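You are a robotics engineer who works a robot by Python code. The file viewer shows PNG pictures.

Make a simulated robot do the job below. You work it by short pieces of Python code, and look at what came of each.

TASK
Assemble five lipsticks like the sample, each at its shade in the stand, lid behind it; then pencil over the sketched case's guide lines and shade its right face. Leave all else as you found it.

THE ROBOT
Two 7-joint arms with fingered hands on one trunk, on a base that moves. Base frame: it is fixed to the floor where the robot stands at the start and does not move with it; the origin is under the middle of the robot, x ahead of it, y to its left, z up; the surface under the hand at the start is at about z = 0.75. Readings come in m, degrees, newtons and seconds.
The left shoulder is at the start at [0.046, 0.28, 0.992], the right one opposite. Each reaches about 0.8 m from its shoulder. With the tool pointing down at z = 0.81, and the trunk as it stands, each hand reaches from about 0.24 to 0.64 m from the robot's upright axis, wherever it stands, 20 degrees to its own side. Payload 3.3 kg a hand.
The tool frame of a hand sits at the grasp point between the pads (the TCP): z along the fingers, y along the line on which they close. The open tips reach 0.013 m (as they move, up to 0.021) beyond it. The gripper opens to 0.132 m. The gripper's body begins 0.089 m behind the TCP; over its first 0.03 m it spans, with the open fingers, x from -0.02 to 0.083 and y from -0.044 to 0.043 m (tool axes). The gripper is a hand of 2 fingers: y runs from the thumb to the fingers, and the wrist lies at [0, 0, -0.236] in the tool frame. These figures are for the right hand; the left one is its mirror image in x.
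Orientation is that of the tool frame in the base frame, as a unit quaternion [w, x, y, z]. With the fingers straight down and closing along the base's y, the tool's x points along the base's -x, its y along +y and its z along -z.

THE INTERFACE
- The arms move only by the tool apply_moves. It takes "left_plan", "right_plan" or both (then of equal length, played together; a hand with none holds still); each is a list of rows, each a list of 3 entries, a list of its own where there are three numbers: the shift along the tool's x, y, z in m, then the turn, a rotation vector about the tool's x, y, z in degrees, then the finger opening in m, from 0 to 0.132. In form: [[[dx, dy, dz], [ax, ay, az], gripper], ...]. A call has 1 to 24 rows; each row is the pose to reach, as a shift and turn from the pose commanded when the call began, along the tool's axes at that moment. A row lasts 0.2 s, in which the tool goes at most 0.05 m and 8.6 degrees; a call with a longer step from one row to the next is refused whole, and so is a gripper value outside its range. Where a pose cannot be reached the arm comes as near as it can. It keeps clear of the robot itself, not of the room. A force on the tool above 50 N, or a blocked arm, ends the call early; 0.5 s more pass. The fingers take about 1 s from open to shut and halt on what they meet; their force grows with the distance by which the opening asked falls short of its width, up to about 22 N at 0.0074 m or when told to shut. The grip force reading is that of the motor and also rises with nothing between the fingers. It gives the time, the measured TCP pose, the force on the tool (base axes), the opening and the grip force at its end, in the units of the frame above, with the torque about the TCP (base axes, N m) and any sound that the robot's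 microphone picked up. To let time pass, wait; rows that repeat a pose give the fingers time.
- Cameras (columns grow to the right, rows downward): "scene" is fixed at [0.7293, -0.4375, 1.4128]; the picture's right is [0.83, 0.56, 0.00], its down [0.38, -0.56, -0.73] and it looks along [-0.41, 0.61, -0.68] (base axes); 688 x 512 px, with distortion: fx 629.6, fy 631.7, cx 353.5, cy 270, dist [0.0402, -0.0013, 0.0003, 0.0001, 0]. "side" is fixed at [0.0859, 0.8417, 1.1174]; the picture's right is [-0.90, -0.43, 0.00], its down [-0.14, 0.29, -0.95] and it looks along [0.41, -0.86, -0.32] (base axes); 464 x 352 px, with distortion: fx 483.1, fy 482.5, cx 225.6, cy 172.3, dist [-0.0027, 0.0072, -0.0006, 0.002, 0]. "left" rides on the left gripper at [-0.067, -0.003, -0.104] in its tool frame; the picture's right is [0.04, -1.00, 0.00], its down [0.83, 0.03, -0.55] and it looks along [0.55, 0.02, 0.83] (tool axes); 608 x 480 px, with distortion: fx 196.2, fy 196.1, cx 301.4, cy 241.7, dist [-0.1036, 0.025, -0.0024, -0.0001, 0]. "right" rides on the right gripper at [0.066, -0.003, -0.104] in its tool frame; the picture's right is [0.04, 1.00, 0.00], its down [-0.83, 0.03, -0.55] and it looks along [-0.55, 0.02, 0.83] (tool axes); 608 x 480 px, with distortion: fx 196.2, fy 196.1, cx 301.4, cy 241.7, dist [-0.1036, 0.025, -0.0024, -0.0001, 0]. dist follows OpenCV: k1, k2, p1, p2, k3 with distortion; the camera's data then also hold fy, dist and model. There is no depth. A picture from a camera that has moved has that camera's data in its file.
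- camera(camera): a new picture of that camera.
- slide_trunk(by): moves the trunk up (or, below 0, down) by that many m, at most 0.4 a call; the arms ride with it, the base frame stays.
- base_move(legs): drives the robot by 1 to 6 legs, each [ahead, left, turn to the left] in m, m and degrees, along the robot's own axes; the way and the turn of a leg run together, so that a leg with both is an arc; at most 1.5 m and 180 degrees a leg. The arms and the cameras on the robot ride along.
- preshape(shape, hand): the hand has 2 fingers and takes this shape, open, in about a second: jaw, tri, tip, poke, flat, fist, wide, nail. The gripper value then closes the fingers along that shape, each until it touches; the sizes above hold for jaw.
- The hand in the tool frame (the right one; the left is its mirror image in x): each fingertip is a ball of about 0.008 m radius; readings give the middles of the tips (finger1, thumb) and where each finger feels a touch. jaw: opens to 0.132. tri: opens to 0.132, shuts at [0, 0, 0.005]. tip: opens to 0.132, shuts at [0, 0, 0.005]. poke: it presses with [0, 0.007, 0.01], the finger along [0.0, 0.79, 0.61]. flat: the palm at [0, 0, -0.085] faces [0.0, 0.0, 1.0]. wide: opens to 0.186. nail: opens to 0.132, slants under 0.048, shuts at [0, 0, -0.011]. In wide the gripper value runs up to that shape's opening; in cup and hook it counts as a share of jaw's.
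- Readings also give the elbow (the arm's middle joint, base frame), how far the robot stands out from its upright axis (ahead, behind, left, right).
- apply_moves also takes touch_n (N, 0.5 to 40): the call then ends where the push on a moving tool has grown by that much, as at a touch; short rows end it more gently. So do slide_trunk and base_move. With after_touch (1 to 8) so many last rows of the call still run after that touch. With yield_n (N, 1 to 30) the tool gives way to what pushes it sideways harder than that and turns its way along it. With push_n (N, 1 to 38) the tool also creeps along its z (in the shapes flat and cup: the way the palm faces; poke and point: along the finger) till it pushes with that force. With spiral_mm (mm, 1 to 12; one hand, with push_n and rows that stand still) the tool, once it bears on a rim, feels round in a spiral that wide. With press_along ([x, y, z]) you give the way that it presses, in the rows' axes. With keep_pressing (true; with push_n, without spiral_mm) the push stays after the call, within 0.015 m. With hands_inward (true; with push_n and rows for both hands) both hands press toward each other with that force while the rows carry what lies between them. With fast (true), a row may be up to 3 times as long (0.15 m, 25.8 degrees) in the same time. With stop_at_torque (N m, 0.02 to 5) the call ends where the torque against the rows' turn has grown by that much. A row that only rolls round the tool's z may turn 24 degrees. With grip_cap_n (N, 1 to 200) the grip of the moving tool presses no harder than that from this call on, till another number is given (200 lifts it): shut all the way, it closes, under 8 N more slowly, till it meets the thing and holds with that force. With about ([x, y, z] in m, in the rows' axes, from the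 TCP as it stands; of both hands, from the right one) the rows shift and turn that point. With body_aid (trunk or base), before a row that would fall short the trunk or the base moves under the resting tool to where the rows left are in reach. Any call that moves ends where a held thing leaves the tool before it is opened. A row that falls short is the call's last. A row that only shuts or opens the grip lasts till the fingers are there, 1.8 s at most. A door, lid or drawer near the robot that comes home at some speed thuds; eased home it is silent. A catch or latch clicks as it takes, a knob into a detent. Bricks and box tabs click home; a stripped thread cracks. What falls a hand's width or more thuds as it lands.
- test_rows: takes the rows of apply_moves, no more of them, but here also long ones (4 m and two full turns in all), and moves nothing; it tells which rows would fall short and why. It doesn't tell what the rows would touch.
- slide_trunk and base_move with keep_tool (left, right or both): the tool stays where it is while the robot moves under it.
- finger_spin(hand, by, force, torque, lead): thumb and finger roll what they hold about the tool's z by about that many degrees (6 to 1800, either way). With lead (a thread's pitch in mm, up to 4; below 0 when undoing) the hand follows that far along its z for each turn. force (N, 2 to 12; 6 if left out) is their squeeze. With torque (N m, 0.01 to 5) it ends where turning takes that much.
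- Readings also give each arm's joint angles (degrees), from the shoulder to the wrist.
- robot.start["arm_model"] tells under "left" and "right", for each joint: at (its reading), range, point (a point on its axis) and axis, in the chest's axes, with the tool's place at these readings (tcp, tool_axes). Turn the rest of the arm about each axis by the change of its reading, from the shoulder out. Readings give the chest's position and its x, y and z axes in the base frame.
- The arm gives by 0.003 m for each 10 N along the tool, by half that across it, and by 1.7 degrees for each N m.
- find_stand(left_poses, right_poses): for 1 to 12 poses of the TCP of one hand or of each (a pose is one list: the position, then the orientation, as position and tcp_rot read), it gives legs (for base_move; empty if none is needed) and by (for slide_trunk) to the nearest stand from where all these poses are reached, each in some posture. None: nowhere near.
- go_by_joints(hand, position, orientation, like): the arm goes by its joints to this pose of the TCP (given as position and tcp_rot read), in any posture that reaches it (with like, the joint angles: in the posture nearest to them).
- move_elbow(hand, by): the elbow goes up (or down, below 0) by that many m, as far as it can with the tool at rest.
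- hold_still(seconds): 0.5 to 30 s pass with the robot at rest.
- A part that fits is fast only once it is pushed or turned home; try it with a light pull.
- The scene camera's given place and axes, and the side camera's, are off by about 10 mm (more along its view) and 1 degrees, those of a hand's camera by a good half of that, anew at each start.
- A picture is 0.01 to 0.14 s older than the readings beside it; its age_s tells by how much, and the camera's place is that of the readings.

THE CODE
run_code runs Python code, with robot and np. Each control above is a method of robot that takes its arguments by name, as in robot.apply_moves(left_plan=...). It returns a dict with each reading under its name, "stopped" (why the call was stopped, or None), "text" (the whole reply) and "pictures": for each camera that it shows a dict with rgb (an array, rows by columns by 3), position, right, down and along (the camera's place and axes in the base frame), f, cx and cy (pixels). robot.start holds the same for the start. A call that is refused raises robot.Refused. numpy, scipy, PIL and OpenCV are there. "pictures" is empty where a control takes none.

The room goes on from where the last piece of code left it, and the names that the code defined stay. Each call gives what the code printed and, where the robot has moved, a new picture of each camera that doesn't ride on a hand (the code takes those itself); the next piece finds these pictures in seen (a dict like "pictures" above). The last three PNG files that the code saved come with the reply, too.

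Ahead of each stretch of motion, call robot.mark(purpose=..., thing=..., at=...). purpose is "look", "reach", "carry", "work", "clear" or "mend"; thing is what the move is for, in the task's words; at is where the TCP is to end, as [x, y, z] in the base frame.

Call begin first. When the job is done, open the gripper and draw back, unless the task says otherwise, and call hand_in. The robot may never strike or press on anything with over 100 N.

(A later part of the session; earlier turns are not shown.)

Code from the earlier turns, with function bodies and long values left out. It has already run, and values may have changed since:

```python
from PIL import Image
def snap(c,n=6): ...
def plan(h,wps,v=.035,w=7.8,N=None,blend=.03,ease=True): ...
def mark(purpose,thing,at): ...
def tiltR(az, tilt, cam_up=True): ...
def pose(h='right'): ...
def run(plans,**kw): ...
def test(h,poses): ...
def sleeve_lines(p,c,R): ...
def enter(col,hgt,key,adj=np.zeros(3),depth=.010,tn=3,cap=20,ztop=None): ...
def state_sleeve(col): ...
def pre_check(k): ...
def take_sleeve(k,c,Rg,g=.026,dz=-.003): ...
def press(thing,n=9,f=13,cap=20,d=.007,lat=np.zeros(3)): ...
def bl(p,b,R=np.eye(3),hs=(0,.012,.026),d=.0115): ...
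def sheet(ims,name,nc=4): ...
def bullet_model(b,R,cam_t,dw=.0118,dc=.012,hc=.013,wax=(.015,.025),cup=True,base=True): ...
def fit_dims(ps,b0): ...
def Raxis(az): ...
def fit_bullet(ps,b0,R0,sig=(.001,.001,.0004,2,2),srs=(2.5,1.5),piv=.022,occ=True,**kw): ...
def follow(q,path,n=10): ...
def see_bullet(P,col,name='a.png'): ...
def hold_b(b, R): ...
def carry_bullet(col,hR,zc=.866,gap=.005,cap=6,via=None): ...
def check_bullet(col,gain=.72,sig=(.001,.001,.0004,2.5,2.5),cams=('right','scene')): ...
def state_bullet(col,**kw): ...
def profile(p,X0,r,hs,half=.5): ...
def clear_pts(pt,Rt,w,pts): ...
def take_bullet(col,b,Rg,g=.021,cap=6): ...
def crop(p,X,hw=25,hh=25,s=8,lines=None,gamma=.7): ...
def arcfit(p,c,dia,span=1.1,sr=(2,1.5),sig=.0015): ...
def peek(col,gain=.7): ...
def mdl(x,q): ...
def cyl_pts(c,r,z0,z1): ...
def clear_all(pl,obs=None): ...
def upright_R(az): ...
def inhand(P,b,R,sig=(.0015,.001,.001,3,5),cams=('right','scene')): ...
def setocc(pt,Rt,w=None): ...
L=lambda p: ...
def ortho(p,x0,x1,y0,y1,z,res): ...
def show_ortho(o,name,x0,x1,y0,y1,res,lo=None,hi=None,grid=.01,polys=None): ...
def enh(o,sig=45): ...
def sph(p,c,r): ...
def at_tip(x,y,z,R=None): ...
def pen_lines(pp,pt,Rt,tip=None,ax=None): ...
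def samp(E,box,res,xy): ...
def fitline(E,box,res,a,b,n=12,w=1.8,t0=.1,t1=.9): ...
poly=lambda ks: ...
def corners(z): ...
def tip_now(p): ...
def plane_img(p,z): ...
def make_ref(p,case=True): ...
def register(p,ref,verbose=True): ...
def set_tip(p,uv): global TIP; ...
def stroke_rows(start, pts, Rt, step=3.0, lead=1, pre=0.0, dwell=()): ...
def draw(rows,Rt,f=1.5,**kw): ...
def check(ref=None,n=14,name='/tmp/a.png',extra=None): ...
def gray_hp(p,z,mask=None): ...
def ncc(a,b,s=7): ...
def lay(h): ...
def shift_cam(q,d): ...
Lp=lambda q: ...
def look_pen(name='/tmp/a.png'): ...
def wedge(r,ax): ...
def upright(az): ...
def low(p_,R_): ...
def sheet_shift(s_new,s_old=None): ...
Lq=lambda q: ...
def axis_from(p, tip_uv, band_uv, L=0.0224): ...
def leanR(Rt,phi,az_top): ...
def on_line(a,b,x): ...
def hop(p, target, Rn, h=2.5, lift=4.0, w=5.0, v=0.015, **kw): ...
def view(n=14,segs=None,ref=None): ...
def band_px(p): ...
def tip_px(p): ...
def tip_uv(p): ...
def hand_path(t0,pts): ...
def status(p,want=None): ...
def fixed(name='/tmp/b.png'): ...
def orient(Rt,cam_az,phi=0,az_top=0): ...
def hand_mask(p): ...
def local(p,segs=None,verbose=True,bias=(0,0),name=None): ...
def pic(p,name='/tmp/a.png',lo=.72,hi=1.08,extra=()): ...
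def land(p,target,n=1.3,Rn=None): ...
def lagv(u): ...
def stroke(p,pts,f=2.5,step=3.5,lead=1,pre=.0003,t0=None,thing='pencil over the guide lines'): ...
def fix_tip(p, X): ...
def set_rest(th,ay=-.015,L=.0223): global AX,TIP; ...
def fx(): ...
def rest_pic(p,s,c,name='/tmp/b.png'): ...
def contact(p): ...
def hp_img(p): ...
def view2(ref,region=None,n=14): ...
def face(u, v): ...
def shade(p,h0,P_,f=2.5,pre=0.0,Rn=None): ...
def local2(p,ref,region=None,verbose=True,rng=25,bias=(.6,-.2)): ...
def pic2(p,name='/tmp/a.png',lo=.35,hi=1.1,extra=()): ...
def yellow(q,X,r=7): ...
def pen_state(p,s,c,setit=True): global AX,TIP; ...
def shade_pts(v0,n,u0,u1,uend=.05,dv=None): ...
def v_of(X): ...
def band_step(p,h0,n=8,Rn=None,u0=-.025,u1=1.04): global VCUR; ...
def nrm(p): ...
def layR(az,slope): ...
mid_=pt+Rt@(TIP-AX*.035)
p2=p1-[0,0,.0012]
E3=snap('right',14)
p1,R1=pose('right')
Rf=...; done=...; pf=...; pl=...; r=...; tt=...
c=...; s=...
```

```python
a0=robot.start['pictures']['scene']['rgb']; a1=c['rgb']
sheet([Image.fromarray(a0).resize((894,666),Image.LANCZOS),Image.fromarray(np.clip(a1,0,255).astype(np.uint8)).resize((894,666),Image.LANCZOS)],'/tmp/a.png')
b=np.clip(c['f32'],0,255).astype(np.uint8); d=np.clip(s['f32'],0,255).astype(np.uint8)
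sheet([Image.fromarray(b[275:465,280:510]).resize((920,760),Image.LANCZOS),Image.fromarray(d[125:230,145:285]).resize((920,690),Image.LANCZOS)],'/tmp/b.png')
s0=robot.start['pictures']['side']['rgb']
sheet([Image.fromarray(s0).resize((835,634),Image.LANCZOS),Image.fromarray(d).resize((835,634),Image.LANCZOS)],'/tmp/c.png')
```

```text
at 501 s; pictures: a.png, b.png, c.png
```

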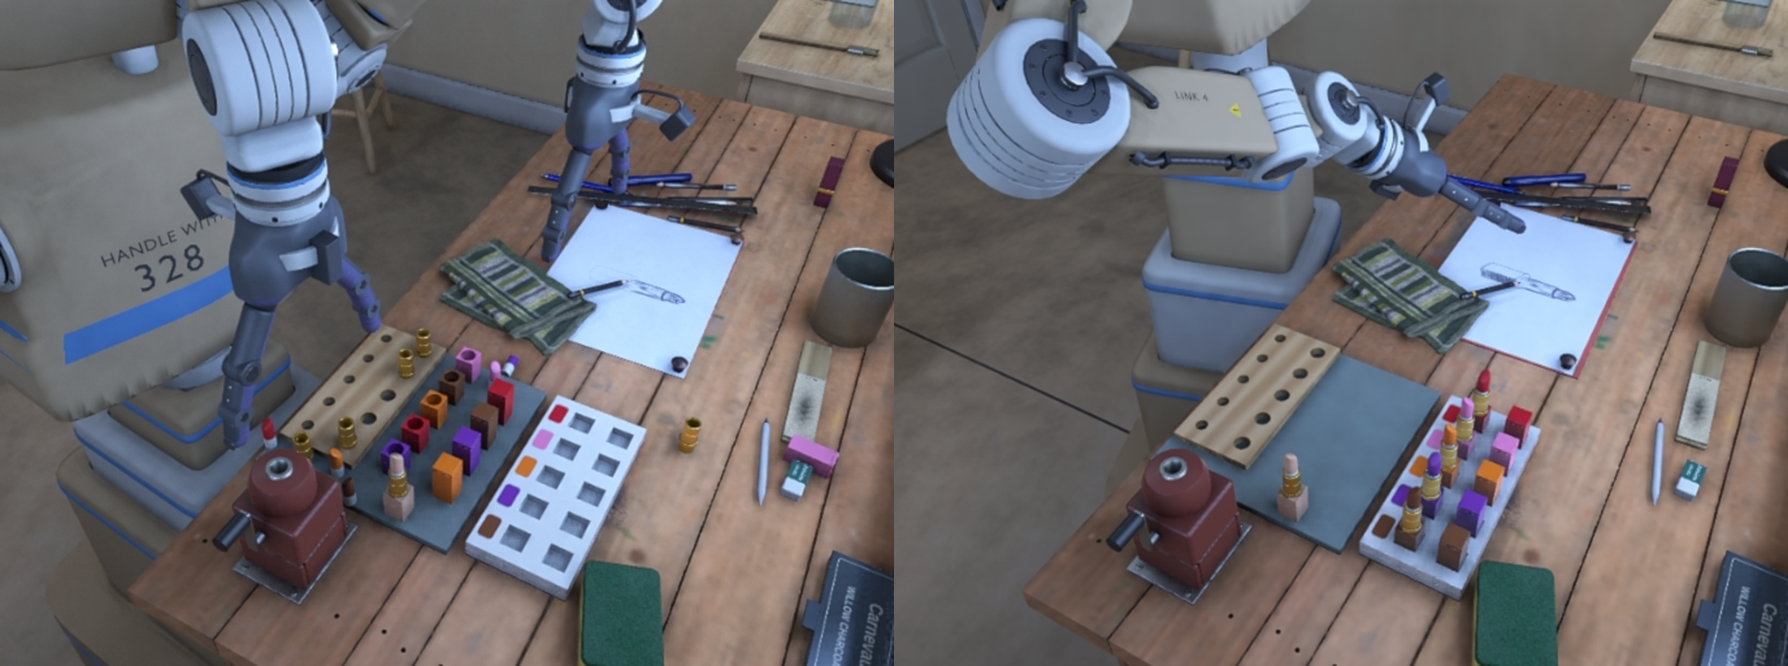

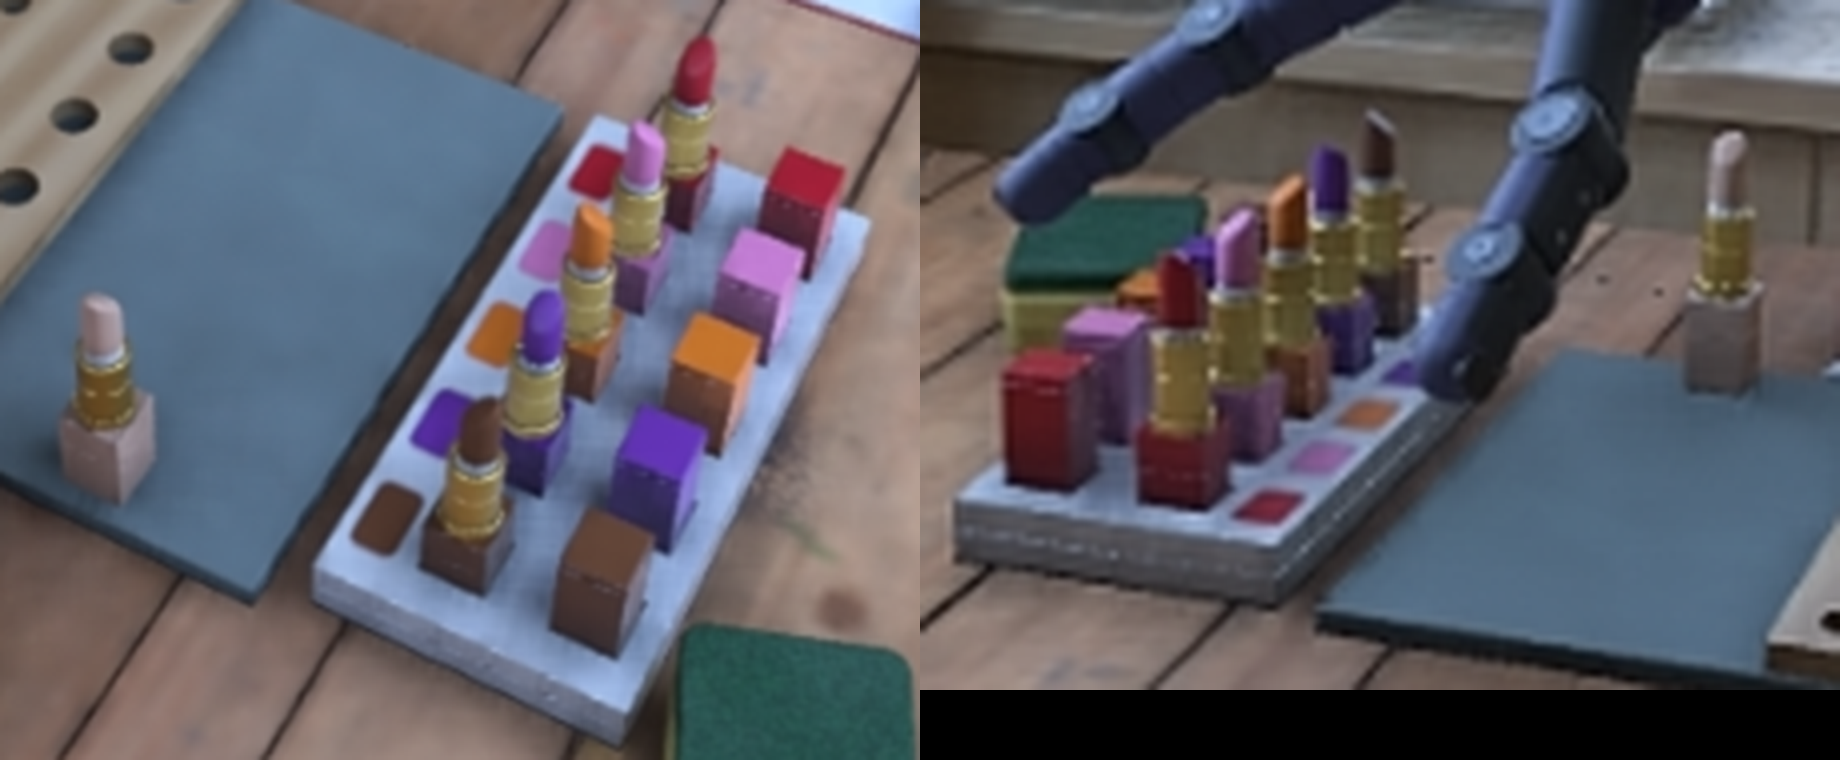

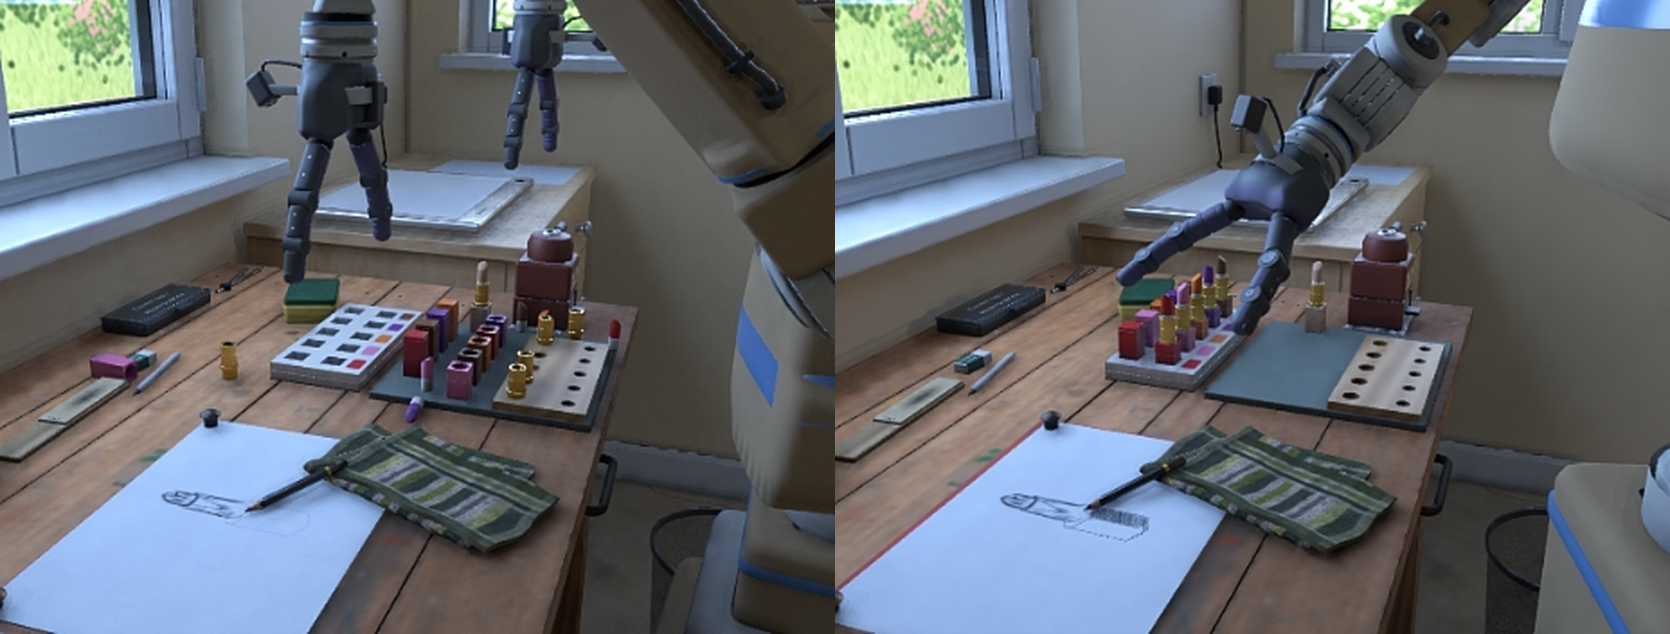

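Request:
hand_in()

```text
Handed in.
```

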